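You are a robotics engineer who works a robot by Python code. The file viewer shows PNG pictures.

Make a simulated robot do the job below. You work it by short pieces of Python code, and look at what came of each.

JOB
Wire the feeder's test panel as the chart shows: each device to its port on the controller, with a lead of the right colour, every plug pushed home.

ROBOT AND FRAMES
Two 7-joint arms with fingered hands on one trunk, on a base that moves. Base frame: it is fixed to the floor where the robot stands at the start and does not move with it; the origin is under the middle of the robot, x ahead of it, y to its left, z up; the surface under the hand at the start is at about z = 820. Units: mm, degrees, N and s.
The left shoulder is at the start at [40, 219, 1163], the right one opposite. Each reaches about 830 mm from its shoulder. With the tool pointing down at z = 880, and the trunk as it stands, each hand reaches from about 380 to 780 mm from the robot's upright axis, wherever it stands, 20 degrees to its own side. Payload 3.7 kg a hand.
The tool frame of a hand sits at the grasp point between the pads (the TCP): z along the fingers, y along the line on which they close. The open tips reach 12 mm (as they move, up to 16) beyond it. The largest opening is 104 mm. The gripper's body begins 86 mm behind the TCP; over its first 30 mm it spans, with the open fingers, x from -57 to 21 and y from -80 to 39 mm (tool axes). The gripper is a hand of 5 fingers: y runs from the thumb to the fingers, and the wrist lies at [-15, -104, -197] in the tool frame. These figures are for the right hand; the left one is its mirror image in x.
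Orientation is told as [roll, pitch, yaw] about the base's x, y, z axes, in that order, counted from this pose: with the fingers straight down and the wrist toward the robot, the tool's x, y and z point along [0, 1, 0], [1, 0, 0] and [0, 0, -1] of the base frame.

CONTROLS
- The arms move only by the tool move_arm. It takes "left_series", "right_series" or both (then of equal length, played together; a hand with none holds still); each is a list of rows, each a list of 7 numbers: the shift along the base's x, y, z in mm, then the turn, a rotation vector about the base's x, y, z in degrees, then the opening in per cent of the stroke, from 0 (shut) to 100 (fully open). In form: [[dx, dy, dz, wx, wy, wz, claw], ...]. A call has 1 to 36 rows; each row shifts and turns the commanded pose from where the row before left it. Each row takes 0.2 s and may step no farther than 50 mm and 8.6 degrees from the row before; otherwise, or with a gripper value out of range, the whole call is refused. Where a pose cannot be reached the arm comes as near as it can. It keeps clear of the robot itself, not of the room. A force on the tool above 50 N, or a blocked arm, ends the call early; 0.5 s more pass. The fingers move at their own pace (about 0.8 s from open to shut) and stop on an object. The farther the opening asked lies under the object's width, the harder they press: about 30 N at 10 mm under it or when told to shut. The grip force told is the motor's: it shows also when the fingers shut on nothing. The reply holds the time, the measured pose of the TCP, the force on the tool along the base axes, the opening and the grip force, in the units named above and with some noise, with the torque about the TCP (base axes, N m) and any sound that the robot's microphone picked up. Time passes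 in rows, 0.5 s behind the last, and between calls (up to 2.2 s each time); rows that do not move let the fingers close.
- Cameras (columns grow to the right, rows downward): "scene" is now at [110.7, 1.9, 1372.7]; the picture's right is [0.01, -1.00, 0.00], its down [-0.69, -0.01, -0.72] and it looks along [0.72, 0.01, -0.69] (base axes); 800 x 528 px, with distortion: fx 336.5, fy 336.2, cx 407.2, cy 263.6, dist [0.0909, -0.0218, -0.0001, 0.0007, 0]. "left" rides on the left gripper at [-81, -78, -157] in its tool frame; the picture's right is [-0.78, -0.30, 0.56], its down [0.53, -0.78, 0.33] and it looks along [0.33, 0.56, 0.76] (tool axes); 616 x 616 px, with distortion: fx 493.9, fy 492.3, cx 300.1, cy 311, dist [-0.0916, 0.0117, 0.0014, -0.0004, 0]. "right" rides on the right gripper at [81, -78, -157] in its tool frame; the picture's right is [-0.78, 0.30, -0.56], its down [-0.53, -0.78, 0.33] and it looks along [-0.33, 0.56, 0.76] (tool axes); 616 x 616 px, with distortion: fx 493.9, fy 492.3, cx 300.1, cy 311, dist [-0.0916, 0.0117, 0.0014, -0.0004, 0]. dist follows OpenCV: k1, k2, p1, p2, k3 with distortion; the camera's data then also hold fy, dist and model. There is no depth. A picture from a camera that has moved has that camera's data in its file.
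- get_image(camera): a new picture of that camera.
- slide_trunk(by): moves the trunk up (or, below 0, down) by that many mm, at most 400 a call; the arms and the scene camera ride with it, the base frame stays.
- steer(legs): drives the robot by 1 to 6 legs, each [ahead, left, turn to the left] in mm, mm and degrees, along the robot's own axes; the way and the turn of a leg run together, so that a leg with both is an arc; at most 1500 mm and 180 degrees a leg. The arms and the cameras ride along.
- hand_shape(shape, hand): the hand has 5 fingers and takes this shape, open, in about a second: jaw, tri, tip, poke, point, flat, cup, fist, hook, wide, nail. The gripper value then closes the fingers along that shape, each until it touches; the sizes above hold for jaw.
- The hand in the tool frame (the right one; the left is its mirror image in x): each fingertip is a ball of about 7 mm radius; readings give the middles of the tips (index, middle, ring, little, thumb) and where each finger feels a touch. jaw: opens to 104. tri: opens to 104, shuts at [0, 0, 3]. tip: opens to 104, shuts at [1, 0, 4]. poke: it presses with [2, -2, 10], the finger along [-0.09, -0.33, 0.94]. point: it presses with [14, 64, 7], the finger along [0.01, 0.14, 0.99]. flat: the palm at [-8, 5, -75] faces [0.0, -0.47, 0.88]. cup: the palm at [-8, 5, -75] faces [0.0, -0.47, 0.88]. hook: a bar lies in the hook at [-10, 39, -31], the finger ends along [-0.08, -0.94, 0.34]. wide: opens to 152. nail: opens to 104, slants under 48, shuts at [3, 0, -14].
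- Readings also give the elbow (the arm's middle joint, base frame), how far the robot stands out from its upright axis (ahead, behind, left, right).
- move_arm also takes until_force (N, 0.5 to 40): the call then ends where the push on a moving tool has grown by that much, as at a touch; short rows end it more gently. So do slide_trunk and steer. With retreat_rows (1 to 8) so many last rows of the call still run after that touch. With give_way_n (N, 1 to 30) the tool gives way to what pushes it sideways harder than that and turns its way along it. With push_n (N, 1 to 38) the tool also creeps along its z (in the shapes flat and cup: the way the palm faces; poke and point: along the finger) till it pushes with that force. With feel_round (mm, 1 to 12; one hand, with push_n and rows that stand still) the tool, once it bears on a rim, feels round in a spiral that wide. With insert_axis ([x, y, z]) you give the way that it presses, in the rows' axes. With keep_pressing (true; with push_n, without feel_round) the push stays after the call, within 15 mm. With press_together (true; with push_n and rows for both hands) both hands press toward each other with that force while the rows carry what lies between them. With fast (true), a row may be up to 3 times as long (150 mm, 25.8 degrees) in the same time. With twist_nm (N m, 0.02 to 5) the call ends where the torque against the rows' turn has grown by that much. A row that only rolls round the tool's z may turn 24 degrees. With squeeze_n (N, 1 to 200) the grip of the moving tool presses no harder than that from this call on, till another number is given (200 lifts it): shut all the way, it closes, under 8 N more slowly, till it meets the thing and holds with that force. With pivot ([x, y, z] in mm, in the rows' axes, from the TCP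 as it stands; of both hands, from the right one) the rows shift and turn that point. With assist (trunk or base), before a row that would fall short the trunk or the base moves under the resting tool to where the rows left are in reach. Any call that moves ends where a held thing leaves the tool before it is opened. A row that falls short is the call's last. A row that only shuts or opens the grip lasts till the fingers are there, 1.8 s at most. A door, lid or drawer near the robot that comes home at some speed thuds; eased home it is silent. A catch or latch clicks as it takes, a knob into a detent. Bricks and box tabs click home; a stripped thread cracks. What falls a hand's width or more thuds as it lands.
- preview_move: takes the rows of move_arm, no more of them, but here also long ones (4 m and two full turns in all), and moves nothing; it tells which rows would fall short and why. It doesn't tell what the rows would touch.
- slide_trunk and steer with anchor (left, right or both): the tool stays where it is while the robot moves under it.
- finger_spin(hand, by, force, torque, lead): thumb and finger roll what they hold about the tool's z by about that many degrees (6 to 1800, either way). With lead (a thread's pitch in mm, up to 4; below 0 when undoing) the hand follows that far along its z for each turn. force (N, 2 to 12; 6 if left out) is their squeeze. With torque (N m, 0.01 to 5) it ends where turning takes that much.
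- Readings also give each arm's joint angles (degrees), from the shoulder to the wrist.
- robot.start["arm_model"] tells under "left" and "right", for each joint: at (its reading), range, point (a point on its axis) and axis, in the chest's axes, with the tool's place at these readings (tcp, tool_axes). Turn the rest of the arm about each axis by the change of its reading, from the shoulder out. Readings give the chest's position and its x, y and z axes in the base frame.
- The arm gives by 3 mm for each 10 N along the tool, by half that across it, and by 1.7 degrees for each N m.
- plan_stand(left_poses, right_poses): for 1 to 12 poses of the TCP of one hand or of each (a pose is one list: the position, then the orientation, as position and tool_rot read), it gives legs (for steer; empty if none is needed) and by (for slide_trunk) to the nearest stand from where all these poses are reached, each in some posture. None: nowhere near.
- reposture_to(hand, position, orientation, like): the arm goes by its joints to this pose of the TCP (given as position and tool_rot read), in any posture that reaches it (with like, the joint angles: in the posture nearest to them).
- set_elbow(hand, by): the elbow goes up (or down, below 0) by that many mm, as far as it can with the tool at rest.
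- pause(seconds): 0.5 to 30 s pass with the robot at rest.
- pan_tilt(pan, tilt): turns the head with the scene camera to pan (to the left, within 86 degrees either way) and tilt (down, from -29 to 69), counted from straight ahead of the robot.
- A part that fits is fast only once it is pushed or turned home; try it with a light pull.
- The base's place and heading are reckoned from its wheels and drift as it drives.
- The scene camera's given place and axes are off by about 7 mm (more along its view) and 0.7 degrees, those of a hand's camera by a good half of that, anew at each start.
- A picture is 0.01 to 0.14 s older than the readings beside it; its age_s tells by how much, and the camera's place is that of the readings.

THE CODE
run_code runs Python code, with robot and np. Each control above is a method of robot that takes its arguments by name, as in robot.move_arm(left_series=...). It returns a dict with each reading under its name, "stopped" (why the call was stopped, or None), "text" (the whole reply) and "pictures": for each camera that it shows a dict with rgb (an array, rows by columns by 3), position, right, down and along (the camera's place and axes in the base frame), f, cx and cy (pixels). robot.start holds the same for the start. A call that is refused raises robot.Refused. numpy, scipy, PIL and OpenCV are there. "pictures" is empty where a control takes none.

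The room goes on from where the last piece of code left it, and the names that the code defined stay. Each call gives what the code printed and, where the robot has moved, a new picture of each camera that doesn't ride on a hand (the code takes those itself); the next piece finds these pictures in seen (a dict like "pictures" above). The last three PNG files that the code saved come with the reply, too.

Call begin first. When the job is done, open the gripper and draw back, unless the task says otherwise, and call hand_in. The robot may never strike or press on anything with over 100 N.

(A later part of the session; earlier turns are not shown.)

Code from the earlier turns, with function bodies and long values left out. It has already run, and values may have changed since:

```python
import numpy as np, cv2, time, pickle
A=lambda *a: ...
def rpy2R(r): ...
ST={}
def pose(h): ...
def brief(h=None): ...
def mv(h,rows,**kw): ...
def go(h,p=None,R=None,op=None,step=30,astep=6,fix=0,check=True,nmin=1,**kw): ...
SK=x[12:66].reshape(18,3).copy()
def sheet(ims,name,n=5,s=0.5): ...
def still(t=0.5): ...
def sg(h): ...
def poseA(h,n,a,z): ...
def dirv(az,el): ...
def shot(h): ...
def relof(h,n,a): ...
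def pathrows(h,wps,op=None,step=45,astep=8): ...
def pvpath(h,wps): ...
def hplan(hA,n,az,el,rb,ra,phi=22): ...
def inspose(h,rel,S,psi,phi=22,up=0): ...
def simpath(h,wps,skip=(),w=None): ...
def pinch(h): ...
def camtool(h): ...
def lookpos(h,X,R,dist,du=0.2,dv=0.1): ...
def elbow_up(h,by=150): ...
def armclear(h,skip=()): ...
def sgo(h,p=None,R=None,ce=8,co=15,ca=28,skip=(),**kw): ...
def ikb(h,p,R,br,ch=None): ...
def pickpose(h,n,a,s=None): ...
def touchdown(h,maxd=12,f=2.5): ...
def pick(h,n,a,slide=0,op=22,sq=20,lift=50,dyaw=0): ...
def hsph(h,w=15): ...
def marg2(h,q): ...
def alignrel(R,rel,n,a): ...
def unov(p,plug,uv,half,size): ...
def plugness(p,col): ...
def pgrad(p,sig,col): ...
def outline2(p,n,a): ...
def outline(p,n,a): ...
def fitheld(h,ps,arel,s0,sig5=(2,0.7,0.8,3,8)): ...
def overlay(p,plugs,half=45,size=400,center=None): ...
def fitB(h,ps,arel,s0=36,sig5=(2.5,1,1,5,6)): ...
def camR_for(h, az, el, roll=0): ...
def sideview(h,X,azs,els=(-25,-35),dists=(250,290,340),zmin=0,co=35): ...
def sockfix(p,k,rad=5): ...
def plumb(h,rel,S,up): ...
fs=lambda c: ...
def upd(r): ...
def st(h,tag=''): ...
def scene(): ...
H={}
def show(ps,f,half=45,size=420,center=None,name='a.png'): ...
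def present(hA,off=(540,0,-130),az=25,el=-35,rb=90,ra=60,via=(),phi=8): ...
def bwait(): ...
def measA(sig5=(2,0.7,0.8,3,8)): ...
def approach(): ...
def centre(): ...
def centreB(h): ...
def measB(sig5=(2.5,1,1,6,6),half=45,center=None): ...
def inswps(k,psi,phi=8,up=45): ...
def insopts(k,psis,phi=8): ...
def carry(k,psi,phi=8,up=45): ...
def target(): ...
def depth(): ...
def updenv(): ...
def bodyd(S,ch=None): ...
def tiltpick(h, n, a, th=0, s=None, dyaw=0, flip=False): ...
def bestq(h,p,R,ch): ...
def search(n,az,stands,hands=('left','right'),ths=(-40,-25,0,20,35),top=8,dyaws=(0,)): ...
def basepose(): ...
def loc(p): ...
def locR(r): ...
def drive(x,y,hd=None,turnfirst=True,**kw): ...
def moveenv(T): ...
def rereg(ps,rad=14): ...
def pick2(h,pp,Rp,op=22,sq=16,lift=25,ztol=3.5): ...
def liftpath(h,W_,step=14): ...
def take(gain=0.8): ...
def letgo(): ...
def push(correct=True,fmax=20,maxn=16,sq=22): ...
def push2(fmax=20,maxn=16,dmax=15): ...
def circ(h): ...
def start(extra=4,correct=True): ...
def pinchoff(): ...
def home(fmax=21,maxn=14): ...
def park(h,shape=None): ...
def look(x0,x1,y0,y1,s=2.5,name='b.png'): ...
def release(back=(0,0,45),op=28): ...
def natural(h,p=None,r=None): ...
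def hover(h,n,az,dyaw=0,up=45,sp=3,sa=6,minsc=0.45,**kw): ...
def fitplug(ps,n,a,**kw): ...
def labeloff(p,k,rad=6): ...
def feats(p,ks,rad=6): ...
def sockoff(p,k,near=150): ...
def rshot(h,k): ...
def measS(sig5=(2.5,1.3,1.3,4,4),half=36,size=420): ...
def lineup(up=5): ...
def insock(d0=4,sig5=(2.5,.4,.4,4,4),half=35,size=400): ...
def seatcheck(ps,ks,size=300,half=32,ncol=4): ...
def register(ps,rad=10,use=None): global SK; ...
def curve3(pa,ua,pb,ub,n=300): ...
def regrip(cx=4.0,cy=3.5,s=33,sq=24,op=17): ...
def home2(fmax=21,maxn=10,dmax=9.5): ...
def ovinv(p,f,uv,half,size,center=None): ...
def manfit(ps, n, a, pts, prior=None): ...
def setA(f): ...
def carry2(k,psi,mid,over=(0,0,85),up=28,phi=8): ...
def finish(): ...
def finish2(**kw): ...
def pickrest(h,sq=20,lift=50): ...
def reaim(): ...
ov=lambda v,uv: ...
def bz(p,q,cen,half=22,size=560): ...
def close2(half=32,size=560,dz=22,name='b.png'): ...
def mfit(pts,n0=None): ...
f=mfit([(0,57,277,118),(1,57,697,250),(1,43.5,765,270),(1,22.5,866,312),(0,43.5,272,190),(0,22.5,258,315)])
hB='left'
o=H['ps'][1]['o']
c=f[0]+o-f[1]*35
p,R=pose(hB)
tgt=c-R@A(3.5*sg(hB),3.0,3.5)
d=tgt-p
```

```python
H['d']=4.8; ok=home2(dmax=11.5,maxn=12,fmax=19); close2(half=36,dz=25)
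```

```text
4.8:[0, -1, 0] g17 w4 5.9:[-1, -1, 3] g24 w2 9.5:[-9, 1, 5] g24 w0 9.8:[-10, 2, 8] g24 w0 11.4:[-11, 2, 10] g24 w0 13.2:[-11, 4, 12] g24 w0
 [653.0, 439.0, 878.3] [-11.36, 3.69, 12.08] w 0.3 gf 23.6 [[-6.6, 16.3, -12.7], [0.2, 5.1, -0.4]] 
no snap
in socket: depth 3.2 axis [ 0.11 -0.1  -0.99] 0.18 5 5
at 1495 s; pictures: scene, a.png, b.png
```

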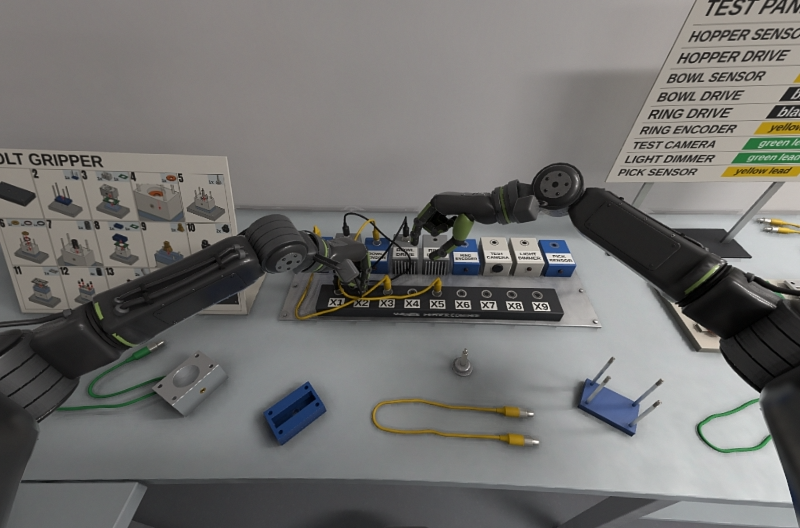

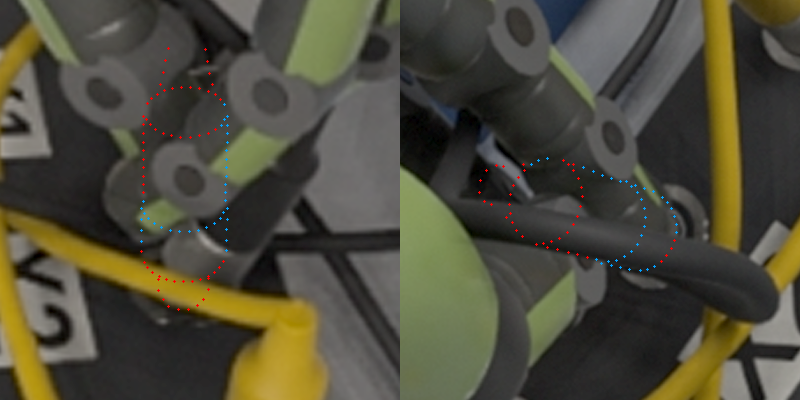

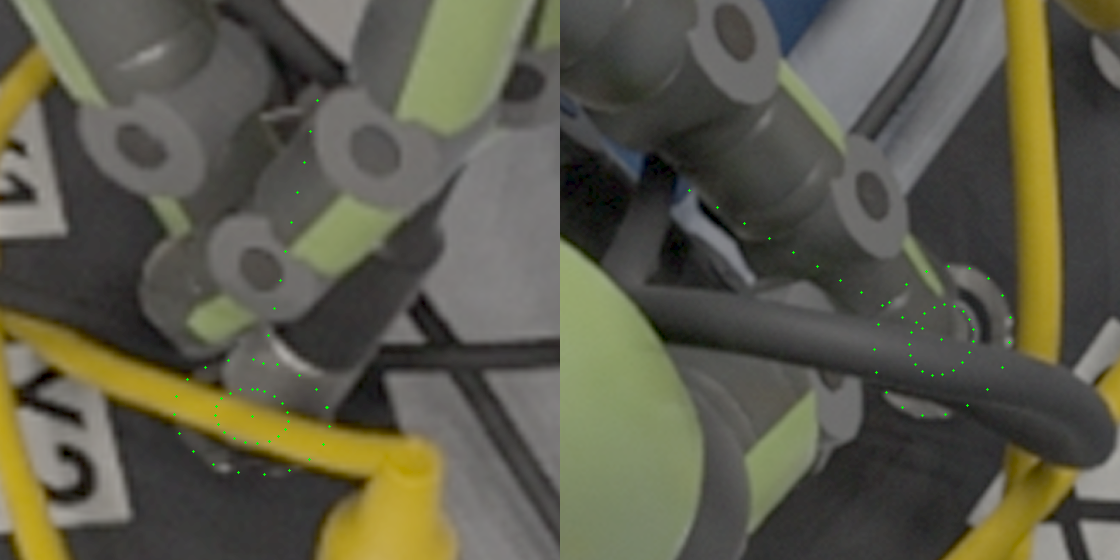

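```python
print(A(ST['left_fingertips'])[[0,1,4]])
for i in range(3):
    F=A(ST['left_mean force']); 
    if np.linalg.norm(F)<3: break
    d=np.clip(F*0.35,-3.5,3.5)
    mv(hB,[[*(d/3),0,0,0,0]]*3+[[0]*7]*2); st(hB)
print(A(ST['left_fingertips'])[[0,1,4]]); close2(half=50,dz=25)
```

```text
[[-7.2  0.2  0.9]
 [10.4 -3.7 -0.3]
 [ 0.   4.8 -1.5]]
 [651.4, 440.3, 877.6] [-4.64, 1.39, 5.26] w 0.3 gf 24.0 [[-8.7, 19.3, -16.6], [0.3, 4.1, -2.5]] 
 [650.1, 442.2, 877.8] [-3.24, 0.63, 2.49] w 0.3 gf 23.4 [] 
 [650.2, 441.8, 878.1] [-2.6, 0.82, 0.41] w 0.5 gf 23.8 [[-6.7, 17.1, -14.6]] 
[[-6.3  0.2  0.8]
 [11.2 -5.  -2. ]
 [ 0.9  7.9 -3. ]]
at 1499 s; pictures: scene, b.png
```

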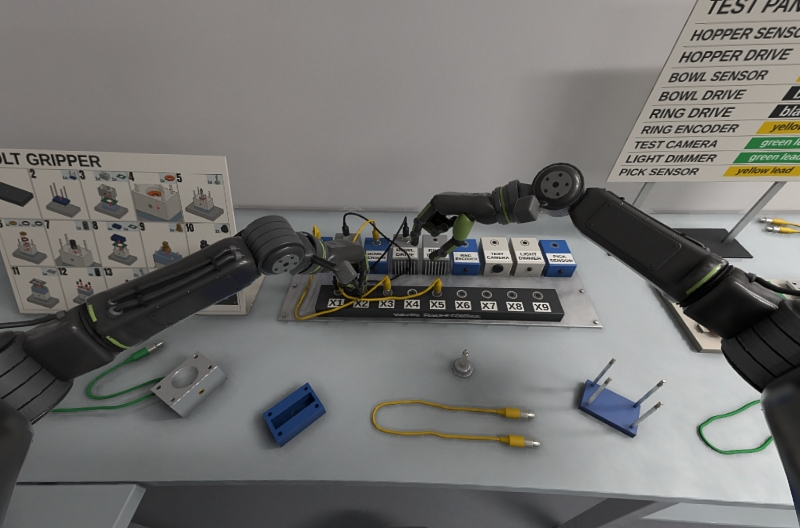

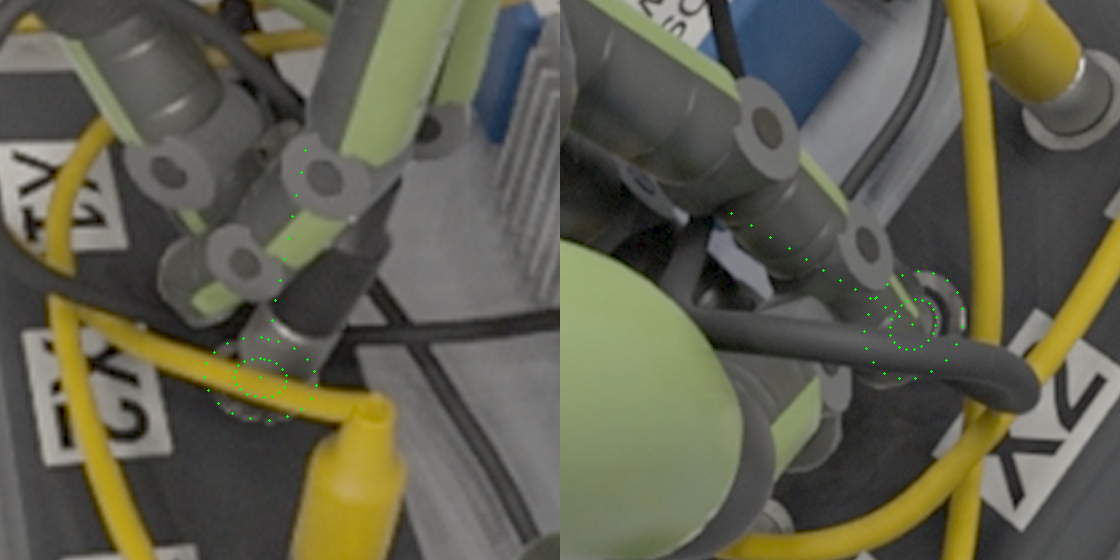

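```python
p,R=pose(hB); b=-A(R[0,1],R[1,1],0)
mv(hB,[[*(b*2+A(0,0,1.5)),0,0,0,0]]*5+[[0]*7]*2); st(hB)
mv(hB,[[*(b*2+A(0,0,1)),0,0,0,5]]*4+[[0,0,0,0,0,0,5]]*2); st(hB); print(A(ST['left_fingertips'])[[0,1,4]]); close2(half=55,dz=30)
```

```text
[641.0, 444.9, 885.6] [-0.32, -0.26, 0.12] w 0.0 gf 21.5 [] stopped in row 7 (left hand): the held thing left the tool; 
 [634.2, 449.4, 888.0] [-0.21, -0.21, 0.1] w 2.5 gf 0.1 [] 
[[-9.7  5.7  3.4]
 [ 9.9 -2.4 -2.5]
 [-1.5 11.6 -4.6]]
at 1503 s; pictures: scene, b.png
```

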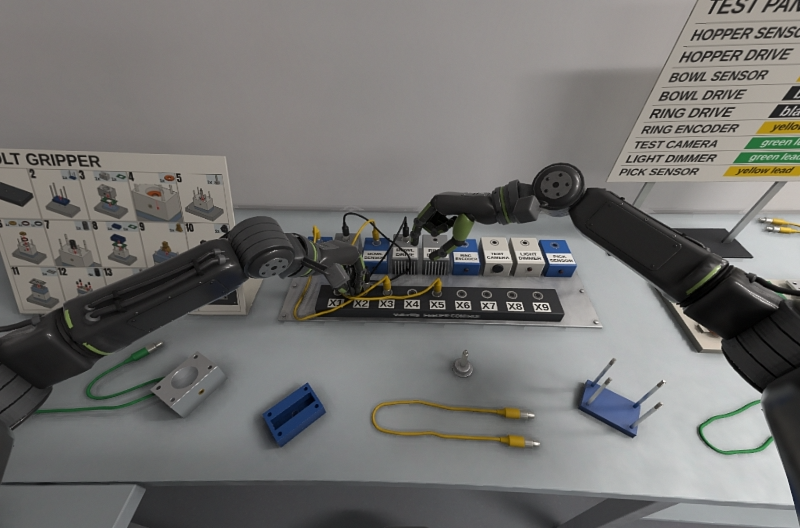

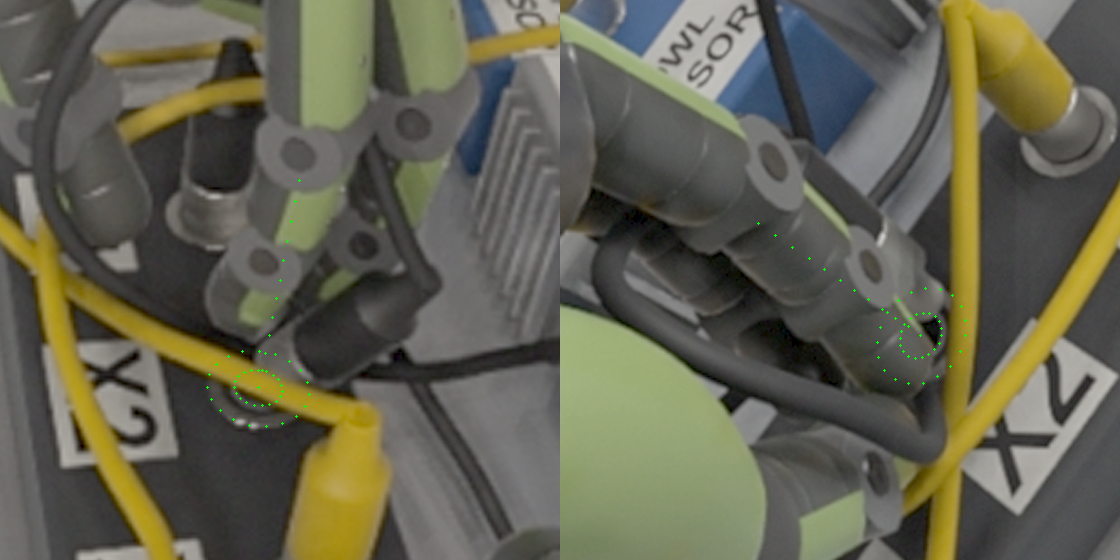

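```python
still(1); st(hB); print(A(ST['left_fingertips'])); close2(half=70,dz=35,size=620)
```

```text
[634.2, 449.3, 888.1] [0.2, -0.12, 0.25] w 6.2 gf 0.1 [] 
[[ -9.    8.4   4. ]
 [  9.7  10.8   4.6]
 [ 24.6  -6.4 -56.2]
 [ 36.7  -8.1 -62.1]
 [  0.3 -10.2   2.4]]
at 1504 s; pictures: scene, b.png
```

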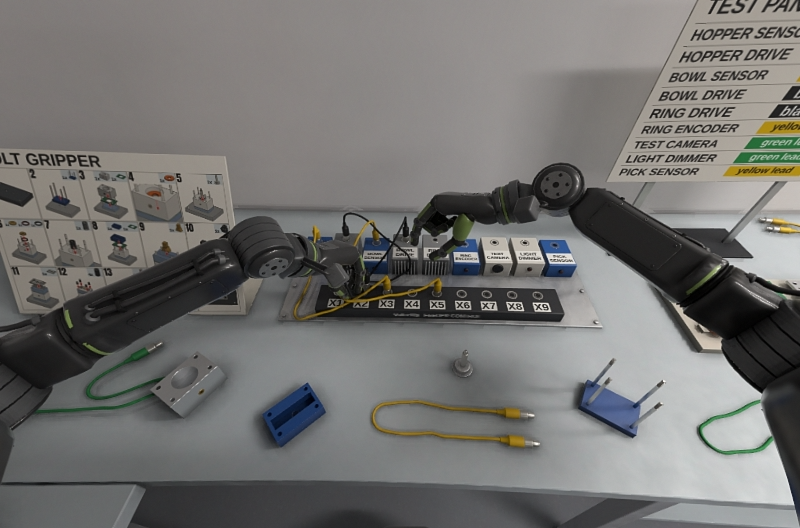

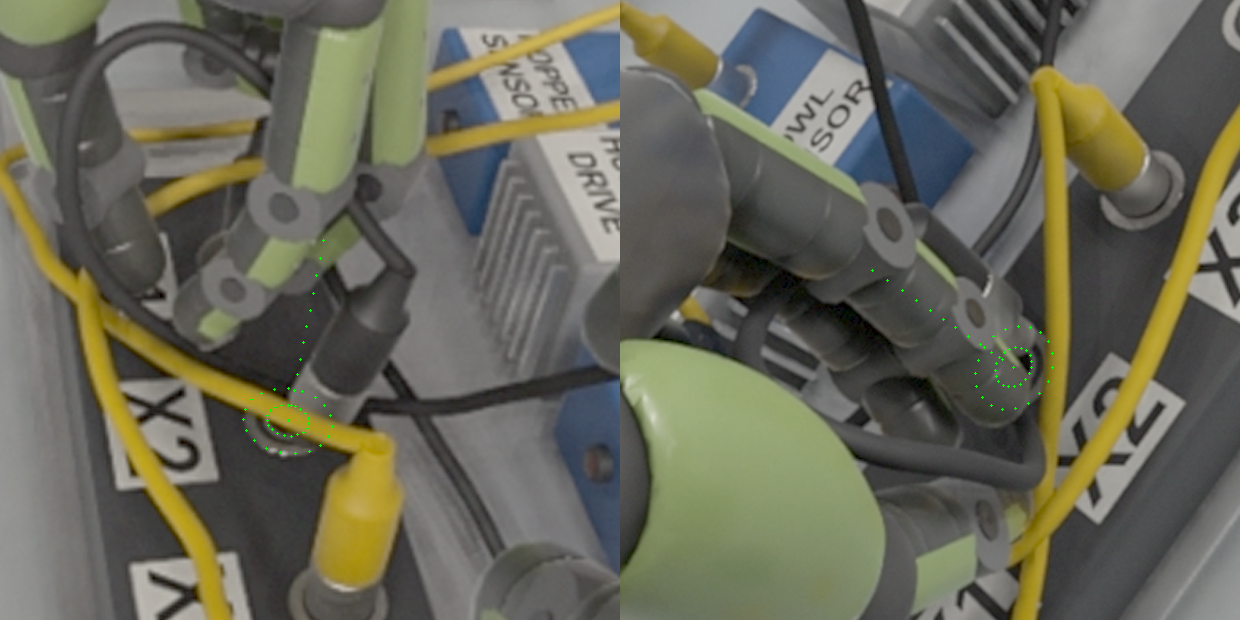

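```python
mv(hB,[[0,0,0,0,0,0,0]]*2,squeeze_n=5); st(hB); print(A(ST['left_fingertips'])[[0,1,4]])
mv(hB,[[0,0,4,0,0,0,0]]*12,until_force=3); st(hB); still(); close2(half=90,dz=60,size=620)
```

```text
[634.2, 449.4, 888.0] [0.22, -0.14, 0.3] w 0.0 gf 5.4 [] 
[[-10.7   2.    2.8]
 [  7.    2.2   5.4]
 [ -0.3  -6.    4.8]]
 [635.5, 448.6, 937.9] [-0.4, 0.2, 0.0] w 0.0 gf 5.1 []
at 1511 s; pictures: scene, b.png
```

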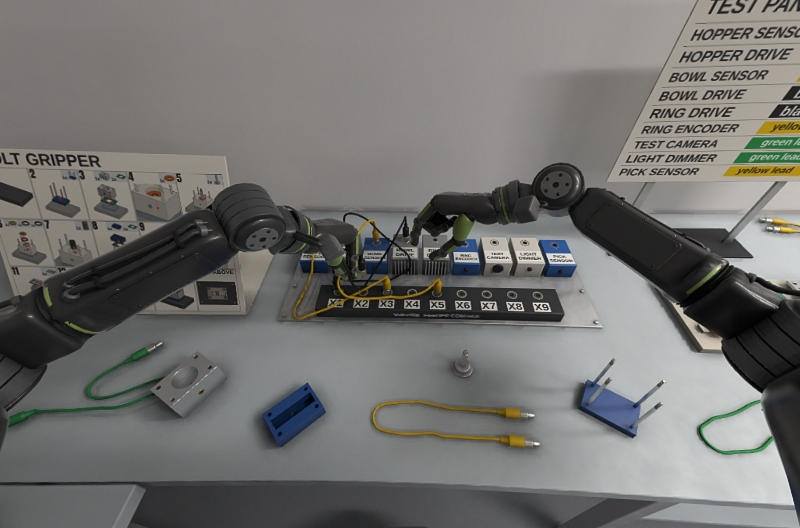

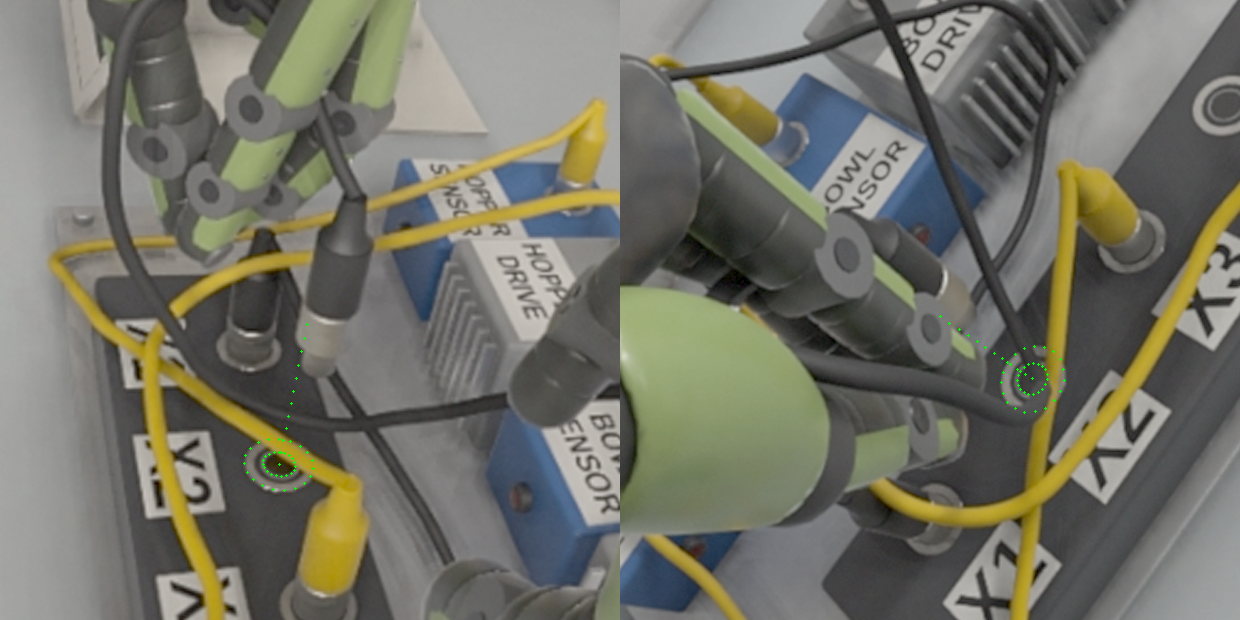

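```python
p,R=pose('right'); sgo('right',p+A(-40,-90,50))
sgo('left',A(635,440,1000),step=8,ce=0); sgo('left',A(620,410,1045),rpy2R([0,0,-62]),step=8,astep=3); 
a=A(0,0,-1); pl,Rl=pose('left'); n=pl+Rl@A(0,28,0)+A(0,0,-38)
zA=dirv(100,0); pA,RA=poseA('right',n,a,zA)
w=[(pA-zA*70,RA),(pA,RA)]; print(simpath('right',w,w=23),pvpath('right',w))
sgo('right',*w[0],op=24); still(2)
ps=[shot('right'),shot('left')]; f=fitplug(ps,n,a,s0=30,sig5=(5,5,5,6,6)); print(f[0]-n,f[1],f[2]); show(ps,f,70,560)
```

```text
((np.float64(62.15705126731565), 'posts'), (np.float64(26.529564810780926), 'posts'), np.float64(7.385727669268917)) ok
  >> right hand out of reach, approached as far as the arm can row 1
[-2.58 -8.86 -1.79] [-0.   -0.01 -1.  ] 0.6883575627215381
at 1530 s; pictures: scene, a.png
```

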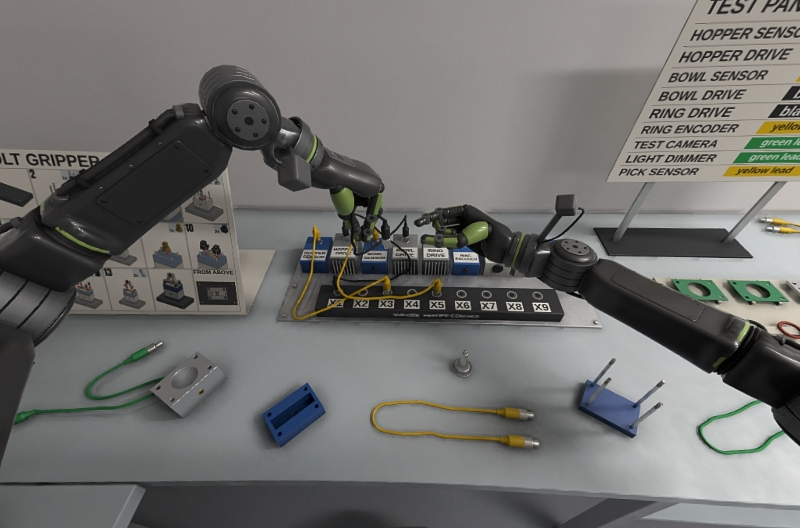

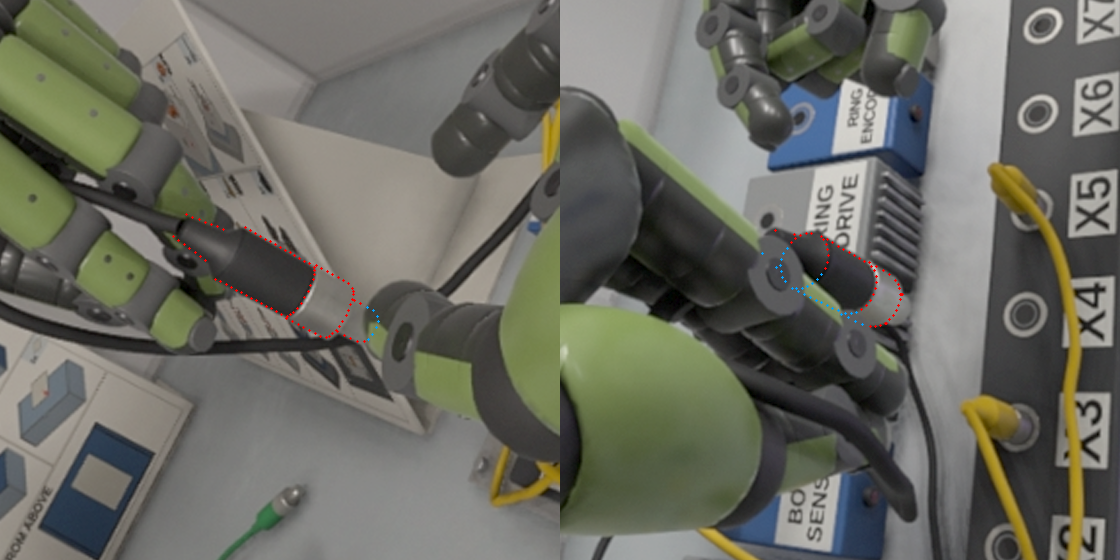

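```python
brief('right'); print(armclear('right'),ST['right_elbow'])
n=f[0]+ps[0]['off']; pA,RA=poseA('right',n,f[1],zA); pA=pA+RA[:,1]*0.6
print(simpath('right',[(pA,RA)],w=24),pvpath('right',[(pA,RA)]))
go('right',pA-zA*25,RA,step=8,until_force=3); go('right',pA,RA,step=4,until_force=3); st('right'); still(1.5)
ps=[shot('right'),shot('left')]; f=fitplug(ps,n,f[1],s0=30,sig5=(2,2,2,3,3)); print(relof('right',f[0]+ps[0]['off'],f[1]),f[2]); show(ps,f,50,560); print(A(ST['right_fingertips'])[[0,4]],armclear('right'))
```

```text
right p [646.6, 312.3, 1026.8] rot [90.2, 0.2, 10.5] F [0.1, -0.4, 0.7] w 24.2 gf 0.0 q [54, 45, -66, 93, 161, -21, -6] stop None
(np.float64(46.660745032043295), 'posts') [349.8, -83.8, 1031.3]
((np.float64(61.411913245071105), 'plug13'), (np.float64(44.0104252728012), 'posts'), np.float64(16.10301159526736)) ok
 [631.4, 374.5, 1023.4] [0.6, -0.5, 0.8] w 24.2 gf 0.1 [] 
(array([-18.3 ,  -0.39,   1.45]), array([-1.  , -0.01, -0.01])) 0.7724164085318953
[[  0.1  20.4   5.8]
 [ -0.1 -20.5   3.1]] (np.float64(36.47460989951185), 'posts')
at 1536 s; pictures: scene, a.png
```

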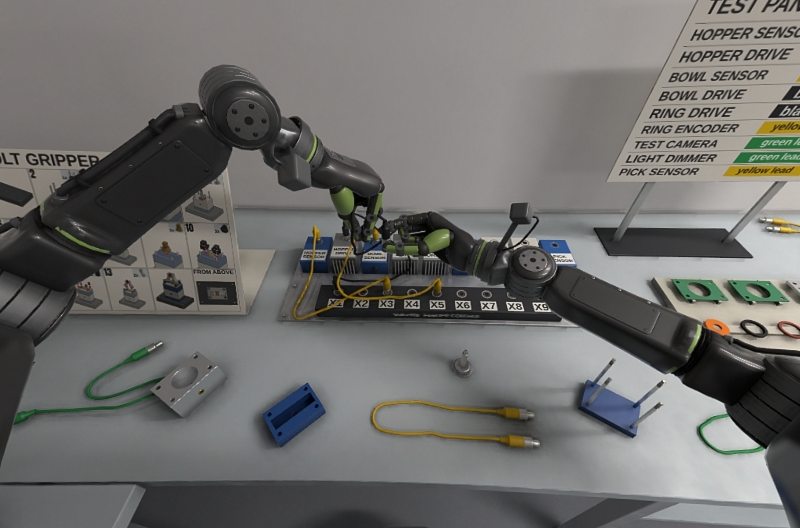

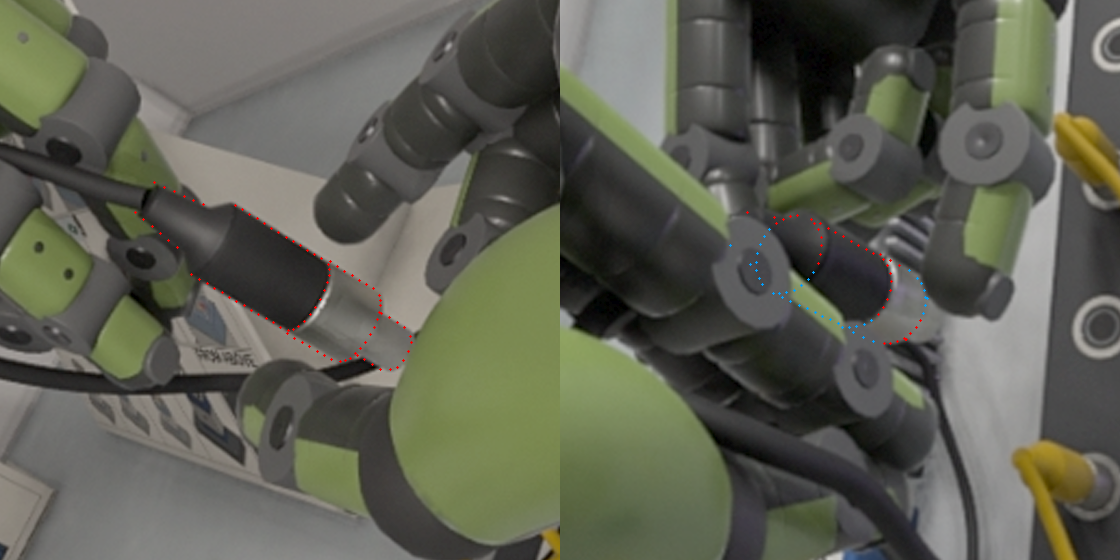

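```python
pA,RA=pose('right'); d=-RA[:,2]*2.0-RA[:,0]*0.8
mv('right',[[*d,0,0,0,24],[0,0,0,0,0,0,24]]); mv('right',[[0,0,0,0,0,0,0]]*3,squeeze_n=20); st('right')
if ST['right_grip_width']>4 and ST['right_gripper_force']>15:
    mv('left',[[0,0,0,0,0,0,10]]*2); st('left')
    pl,Rl=pose('left'); b=-Rl[:,1]
    mv('left',[[*(b*0.8+A(0,0,4)),0,0,0,10]]*6,until_force=4); st('left'); st('right')
    still(); ps=[shot('right'),shot('left')]; sheet(ps,'a.png',2,1)
```

```text
[631.9, 372.0, 1022.3] [-0.08, 0.07, -0.07] w 9.3 gf 20.1 [[0.5, 7.7, 4.1], [-0.6, -6.6, 2.9]] 
 [618.5, 409.2, 1045.2] [-0.18, 0.16, 0.01] w 11.2 gf 0.1 [] 
 [615.8, 415.8, 1067.7] [0.1, 0.0, -0.3] w 9.9 gf 0.1 [] 
 [631.0, 373.0, 1023.2] [0.1, 1.0, 1.4] w 9.2 gf 20.0 [[2.9, 6.5, 4.0], [0.0, -6.7, 2.2]]
at 1542 s; pictures: scene, a.png
```

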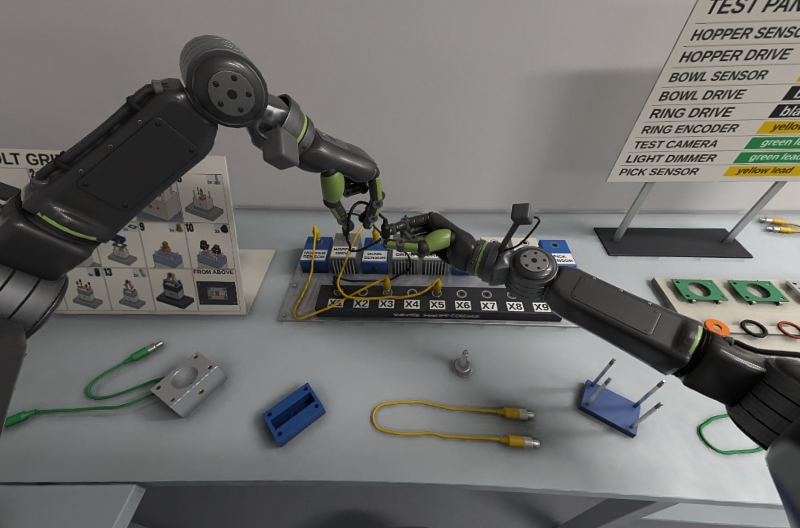

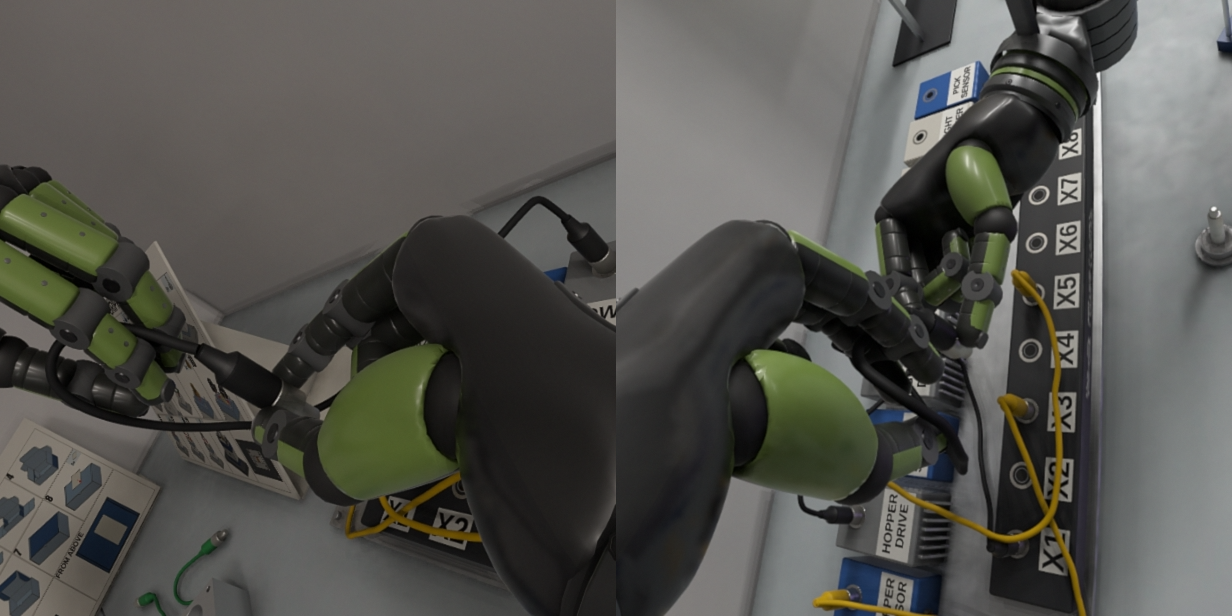

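```python
mv('left',[[*(b*0.3+A(0,0,4)),0,0,0,10]]*12,until_force=4); st('left'); st('right')
still(); ps=[shot('right'),shot('left')]; sheet(ps,'a.png',2,1)
```

```text
[615.1, 416.5, 1116.3] [0.1, -0.5, 0.2] w 8.9 gf 0.0 [] 
 [631.0, 370.9, 1021.9] [0.0, -0.6, 0.0] w 9.2 gf 19.6 [[0.6, 6.8, 3.7], [1.3, -7.7, 2.6]]
at 1546 s; pictures: scene, a.png
```

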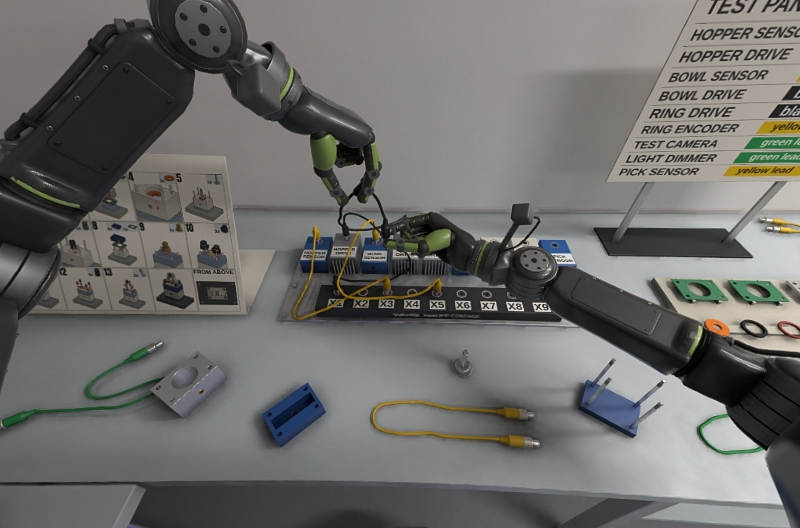

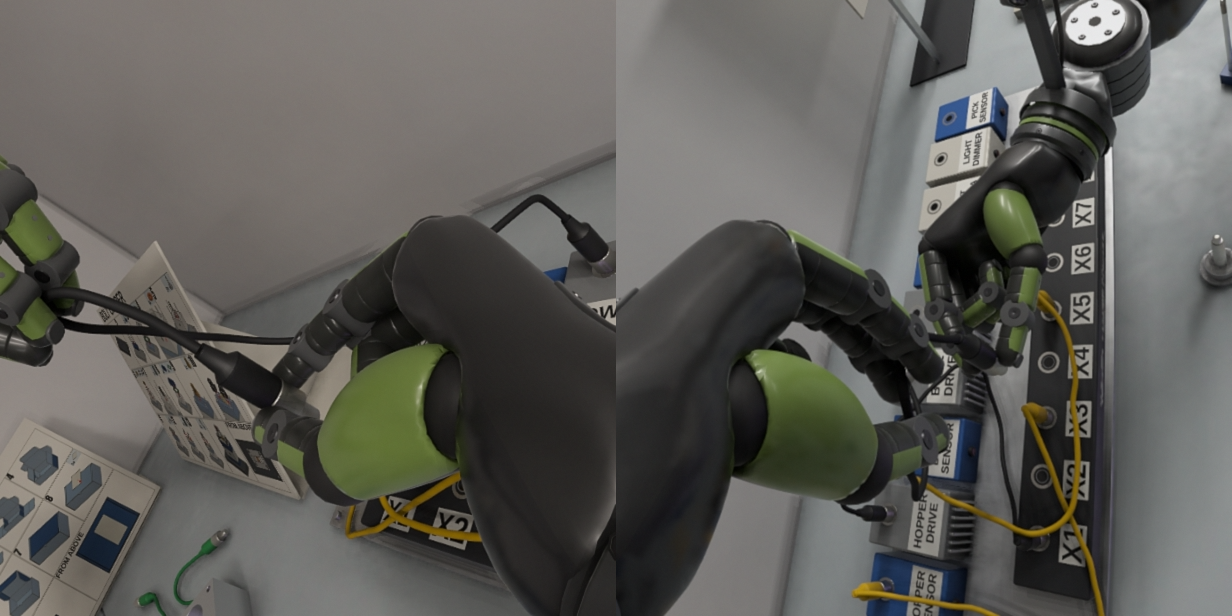

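```python
mv('left',[[*(b*3),0,0,0,20],[*(b*3),0,0,0,30],[*(b*3),0,0,0,40],[*(b*3),0,0,0,50]]); still()
mv('left',[[0,0,4,0,0,0,50]]*7,until_force=3); st('left'); st('right')
still(); ps=[shot('right'),shot('left')]; sheet(ps,'a.png',2,1)
```

```text
[610.6, 427.7, 1135.7] [0.6, -0.3, -1.8] w 51.8 gf 0.0 [] stopped in row 7 (left hand): the force on the tool changed 
 [632.8, 371.8, 1024.3] [0.1, 1.1, 1.7] w 9.2 gf 20.3 [[1.6, 6.7, 3.0], [1.1, -6.8, 2.2]] stopped in row 7 (left hand): the force on the tool changed
at 1550 s; pictures: scene, a.png
```

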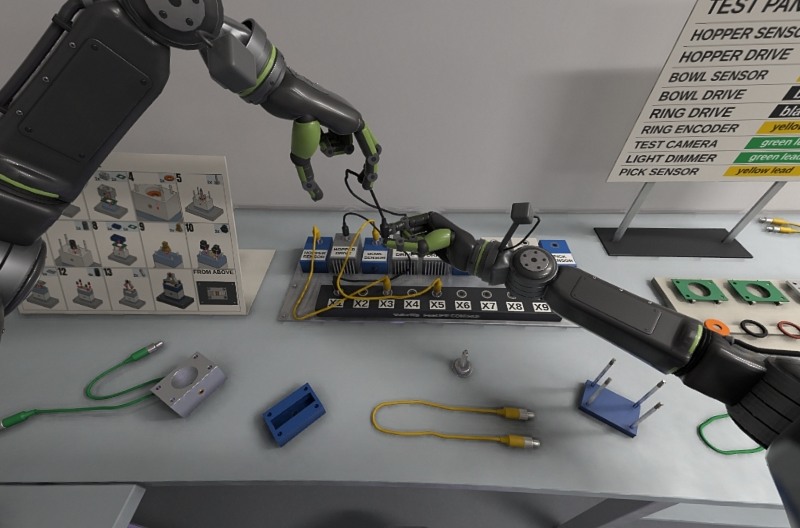

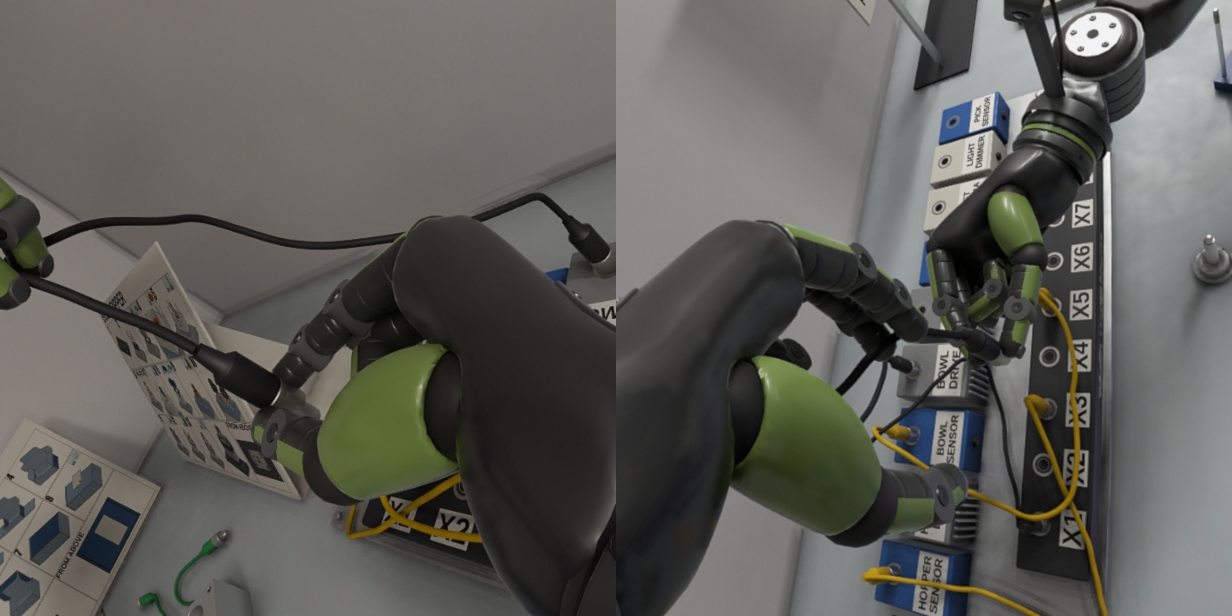

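```python
mv('left',[[*(b*4+A(0,0,-4)),0,0,0,50]]*3); upd(robot.hand_shape(shape='tip',hand='left')); still(); st('left'); st('right')
ps=[shot('right'),shot('left')]; sheet(ps,'a.png',2,1)
```

```text
[604.4, 438.7, 1123.1] [0.15, 0.19, 0.11] w 103.9 gf 0.0 [] 
 [632.6, 371.9, 1024.2] [-0.16, -0.02, -0.35] w 8.7 gf 20.4 [[1.2, 7.6, 3.8], [-1.0, -7.1, 1.7]]
at 1553 s; pictures: scene, a.png
```

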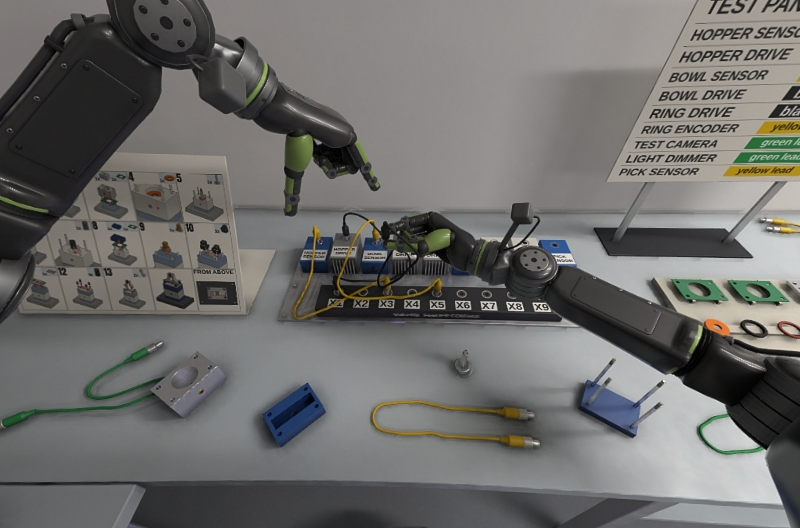

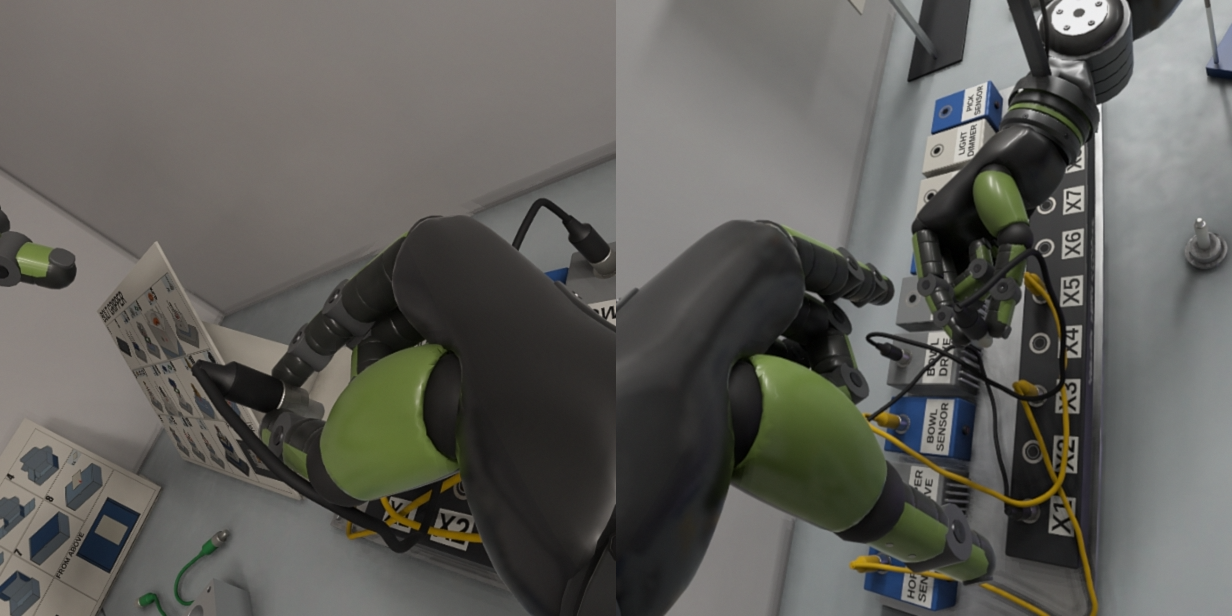

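```python
ps=[shot('right'),shot('left')]
f=fitheld('right',ps,A(-1,0,0.3),15,(2,0.7,0.8,3,15)); print(relof('right',*f[:2]),f[2]); show(ps,f,50,500)
p,R=pose('left'); sgo('left',p+A(-30,90,0)); park('left','tri')
```

```text
(array([-17.79,   1.92,   2.61]), array([-0.99,  0.14, -0.05])) 0.4911584018375942
at 1559 s; pictures: scene, a.png
```

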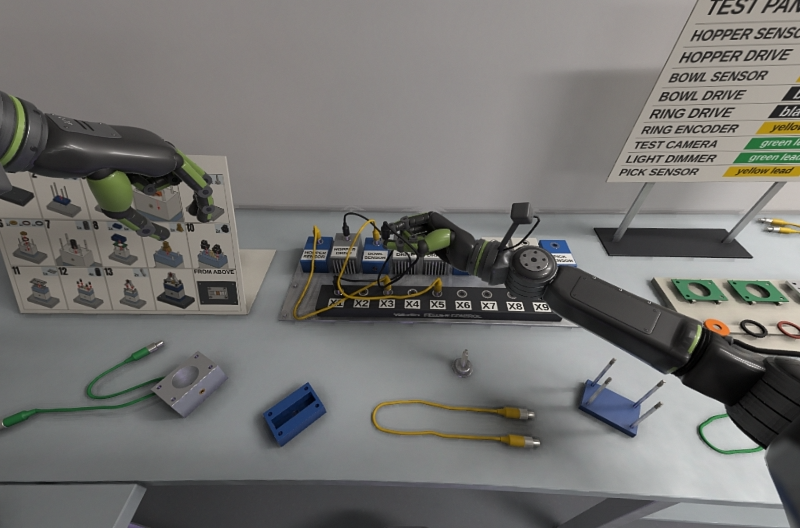

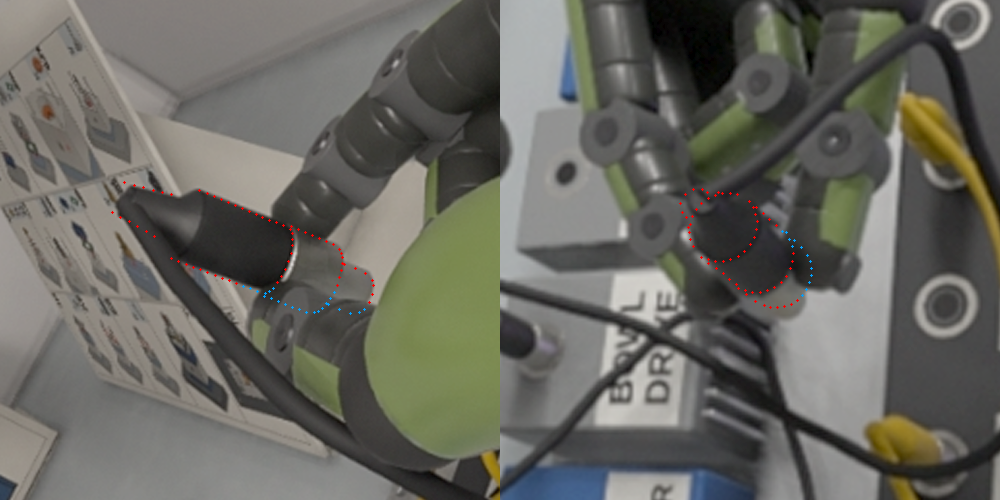

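```python
p,R=pose('right'); sgo('right',p+A(0,-10,30),step=10)
present('right'); approach(); st('right')
```

```text
inA [-17.34   0.3    1.45] [-1.    0.04 -0.06] 0.5 off [-0.42 -0.06 -0.52] inB [-62.53   2.68  43.68] [ 0.22 -0.    0.98]
inA [-17.47   1.07  -0.89] [-0.98  0.05 -0.17] 0.51 off [-0.52 -0.35  0.21] inB [-0.81  0.3   5.85] [0.24 0.04 0.97]
 [645.2, 348.4, 1045.5] [-0.31, -0.29, -0.38] w 8.2 gf 20.5 [[1.0, 6.9, 3.4], [-1.1, -7.0, 1.8]]
at 1574 s; pictures: scene, a.png
```

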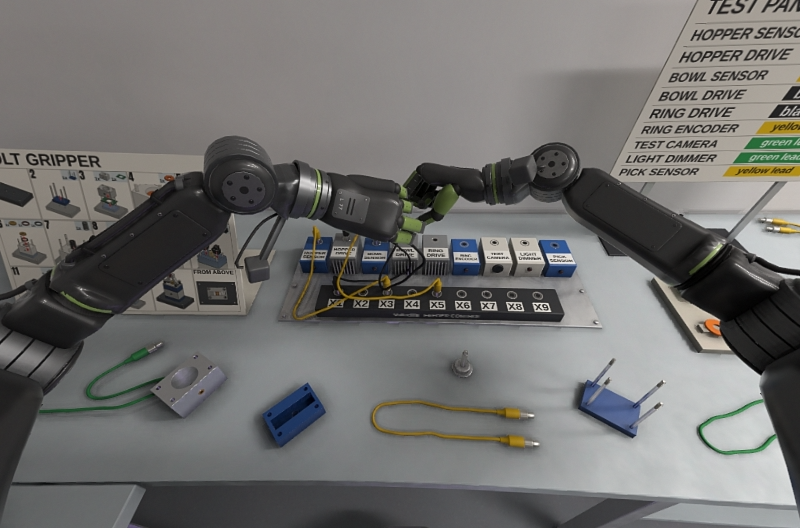

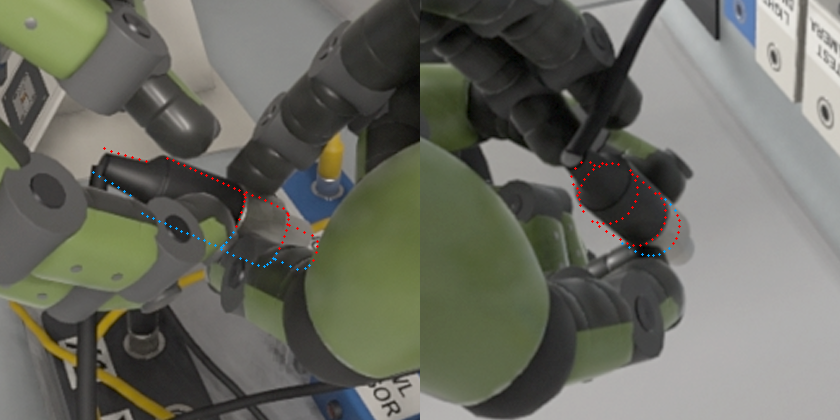

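```python
ps=H['ps']; f0=H['f']; ov=lambda v,uv: ovinv(ps[v],f0,uv,50,420)
pts=[(0,57,ov(0,(104,170))),(1,57,ov(1,(157,161))),(0,22.5,ov(0,(238,217))),(1,1,ov(1,(258,246))),(1,43.5,ov(1,(184,184))),(0,43.5,ov(0,(158,186)))]
f=manfit(ps,f0[0],f0[1],pts)
for p in ps: p['off']=np.zeros(3)
setA(f); show(ps,f,40,500)
```

```text
res [ 0.1  0.1 -0.5  0.6 -0.9  0.9 -0.6  0.6 -0.2  0.8 -0.2  1.1]
inA [-18.74   3.69   2.52] [-0.99  0.16 -0.03] inB [0.09 1.57 7.35] [ 0.17 -0.12  0.98]
at 1574 s; pictures: a.png
```

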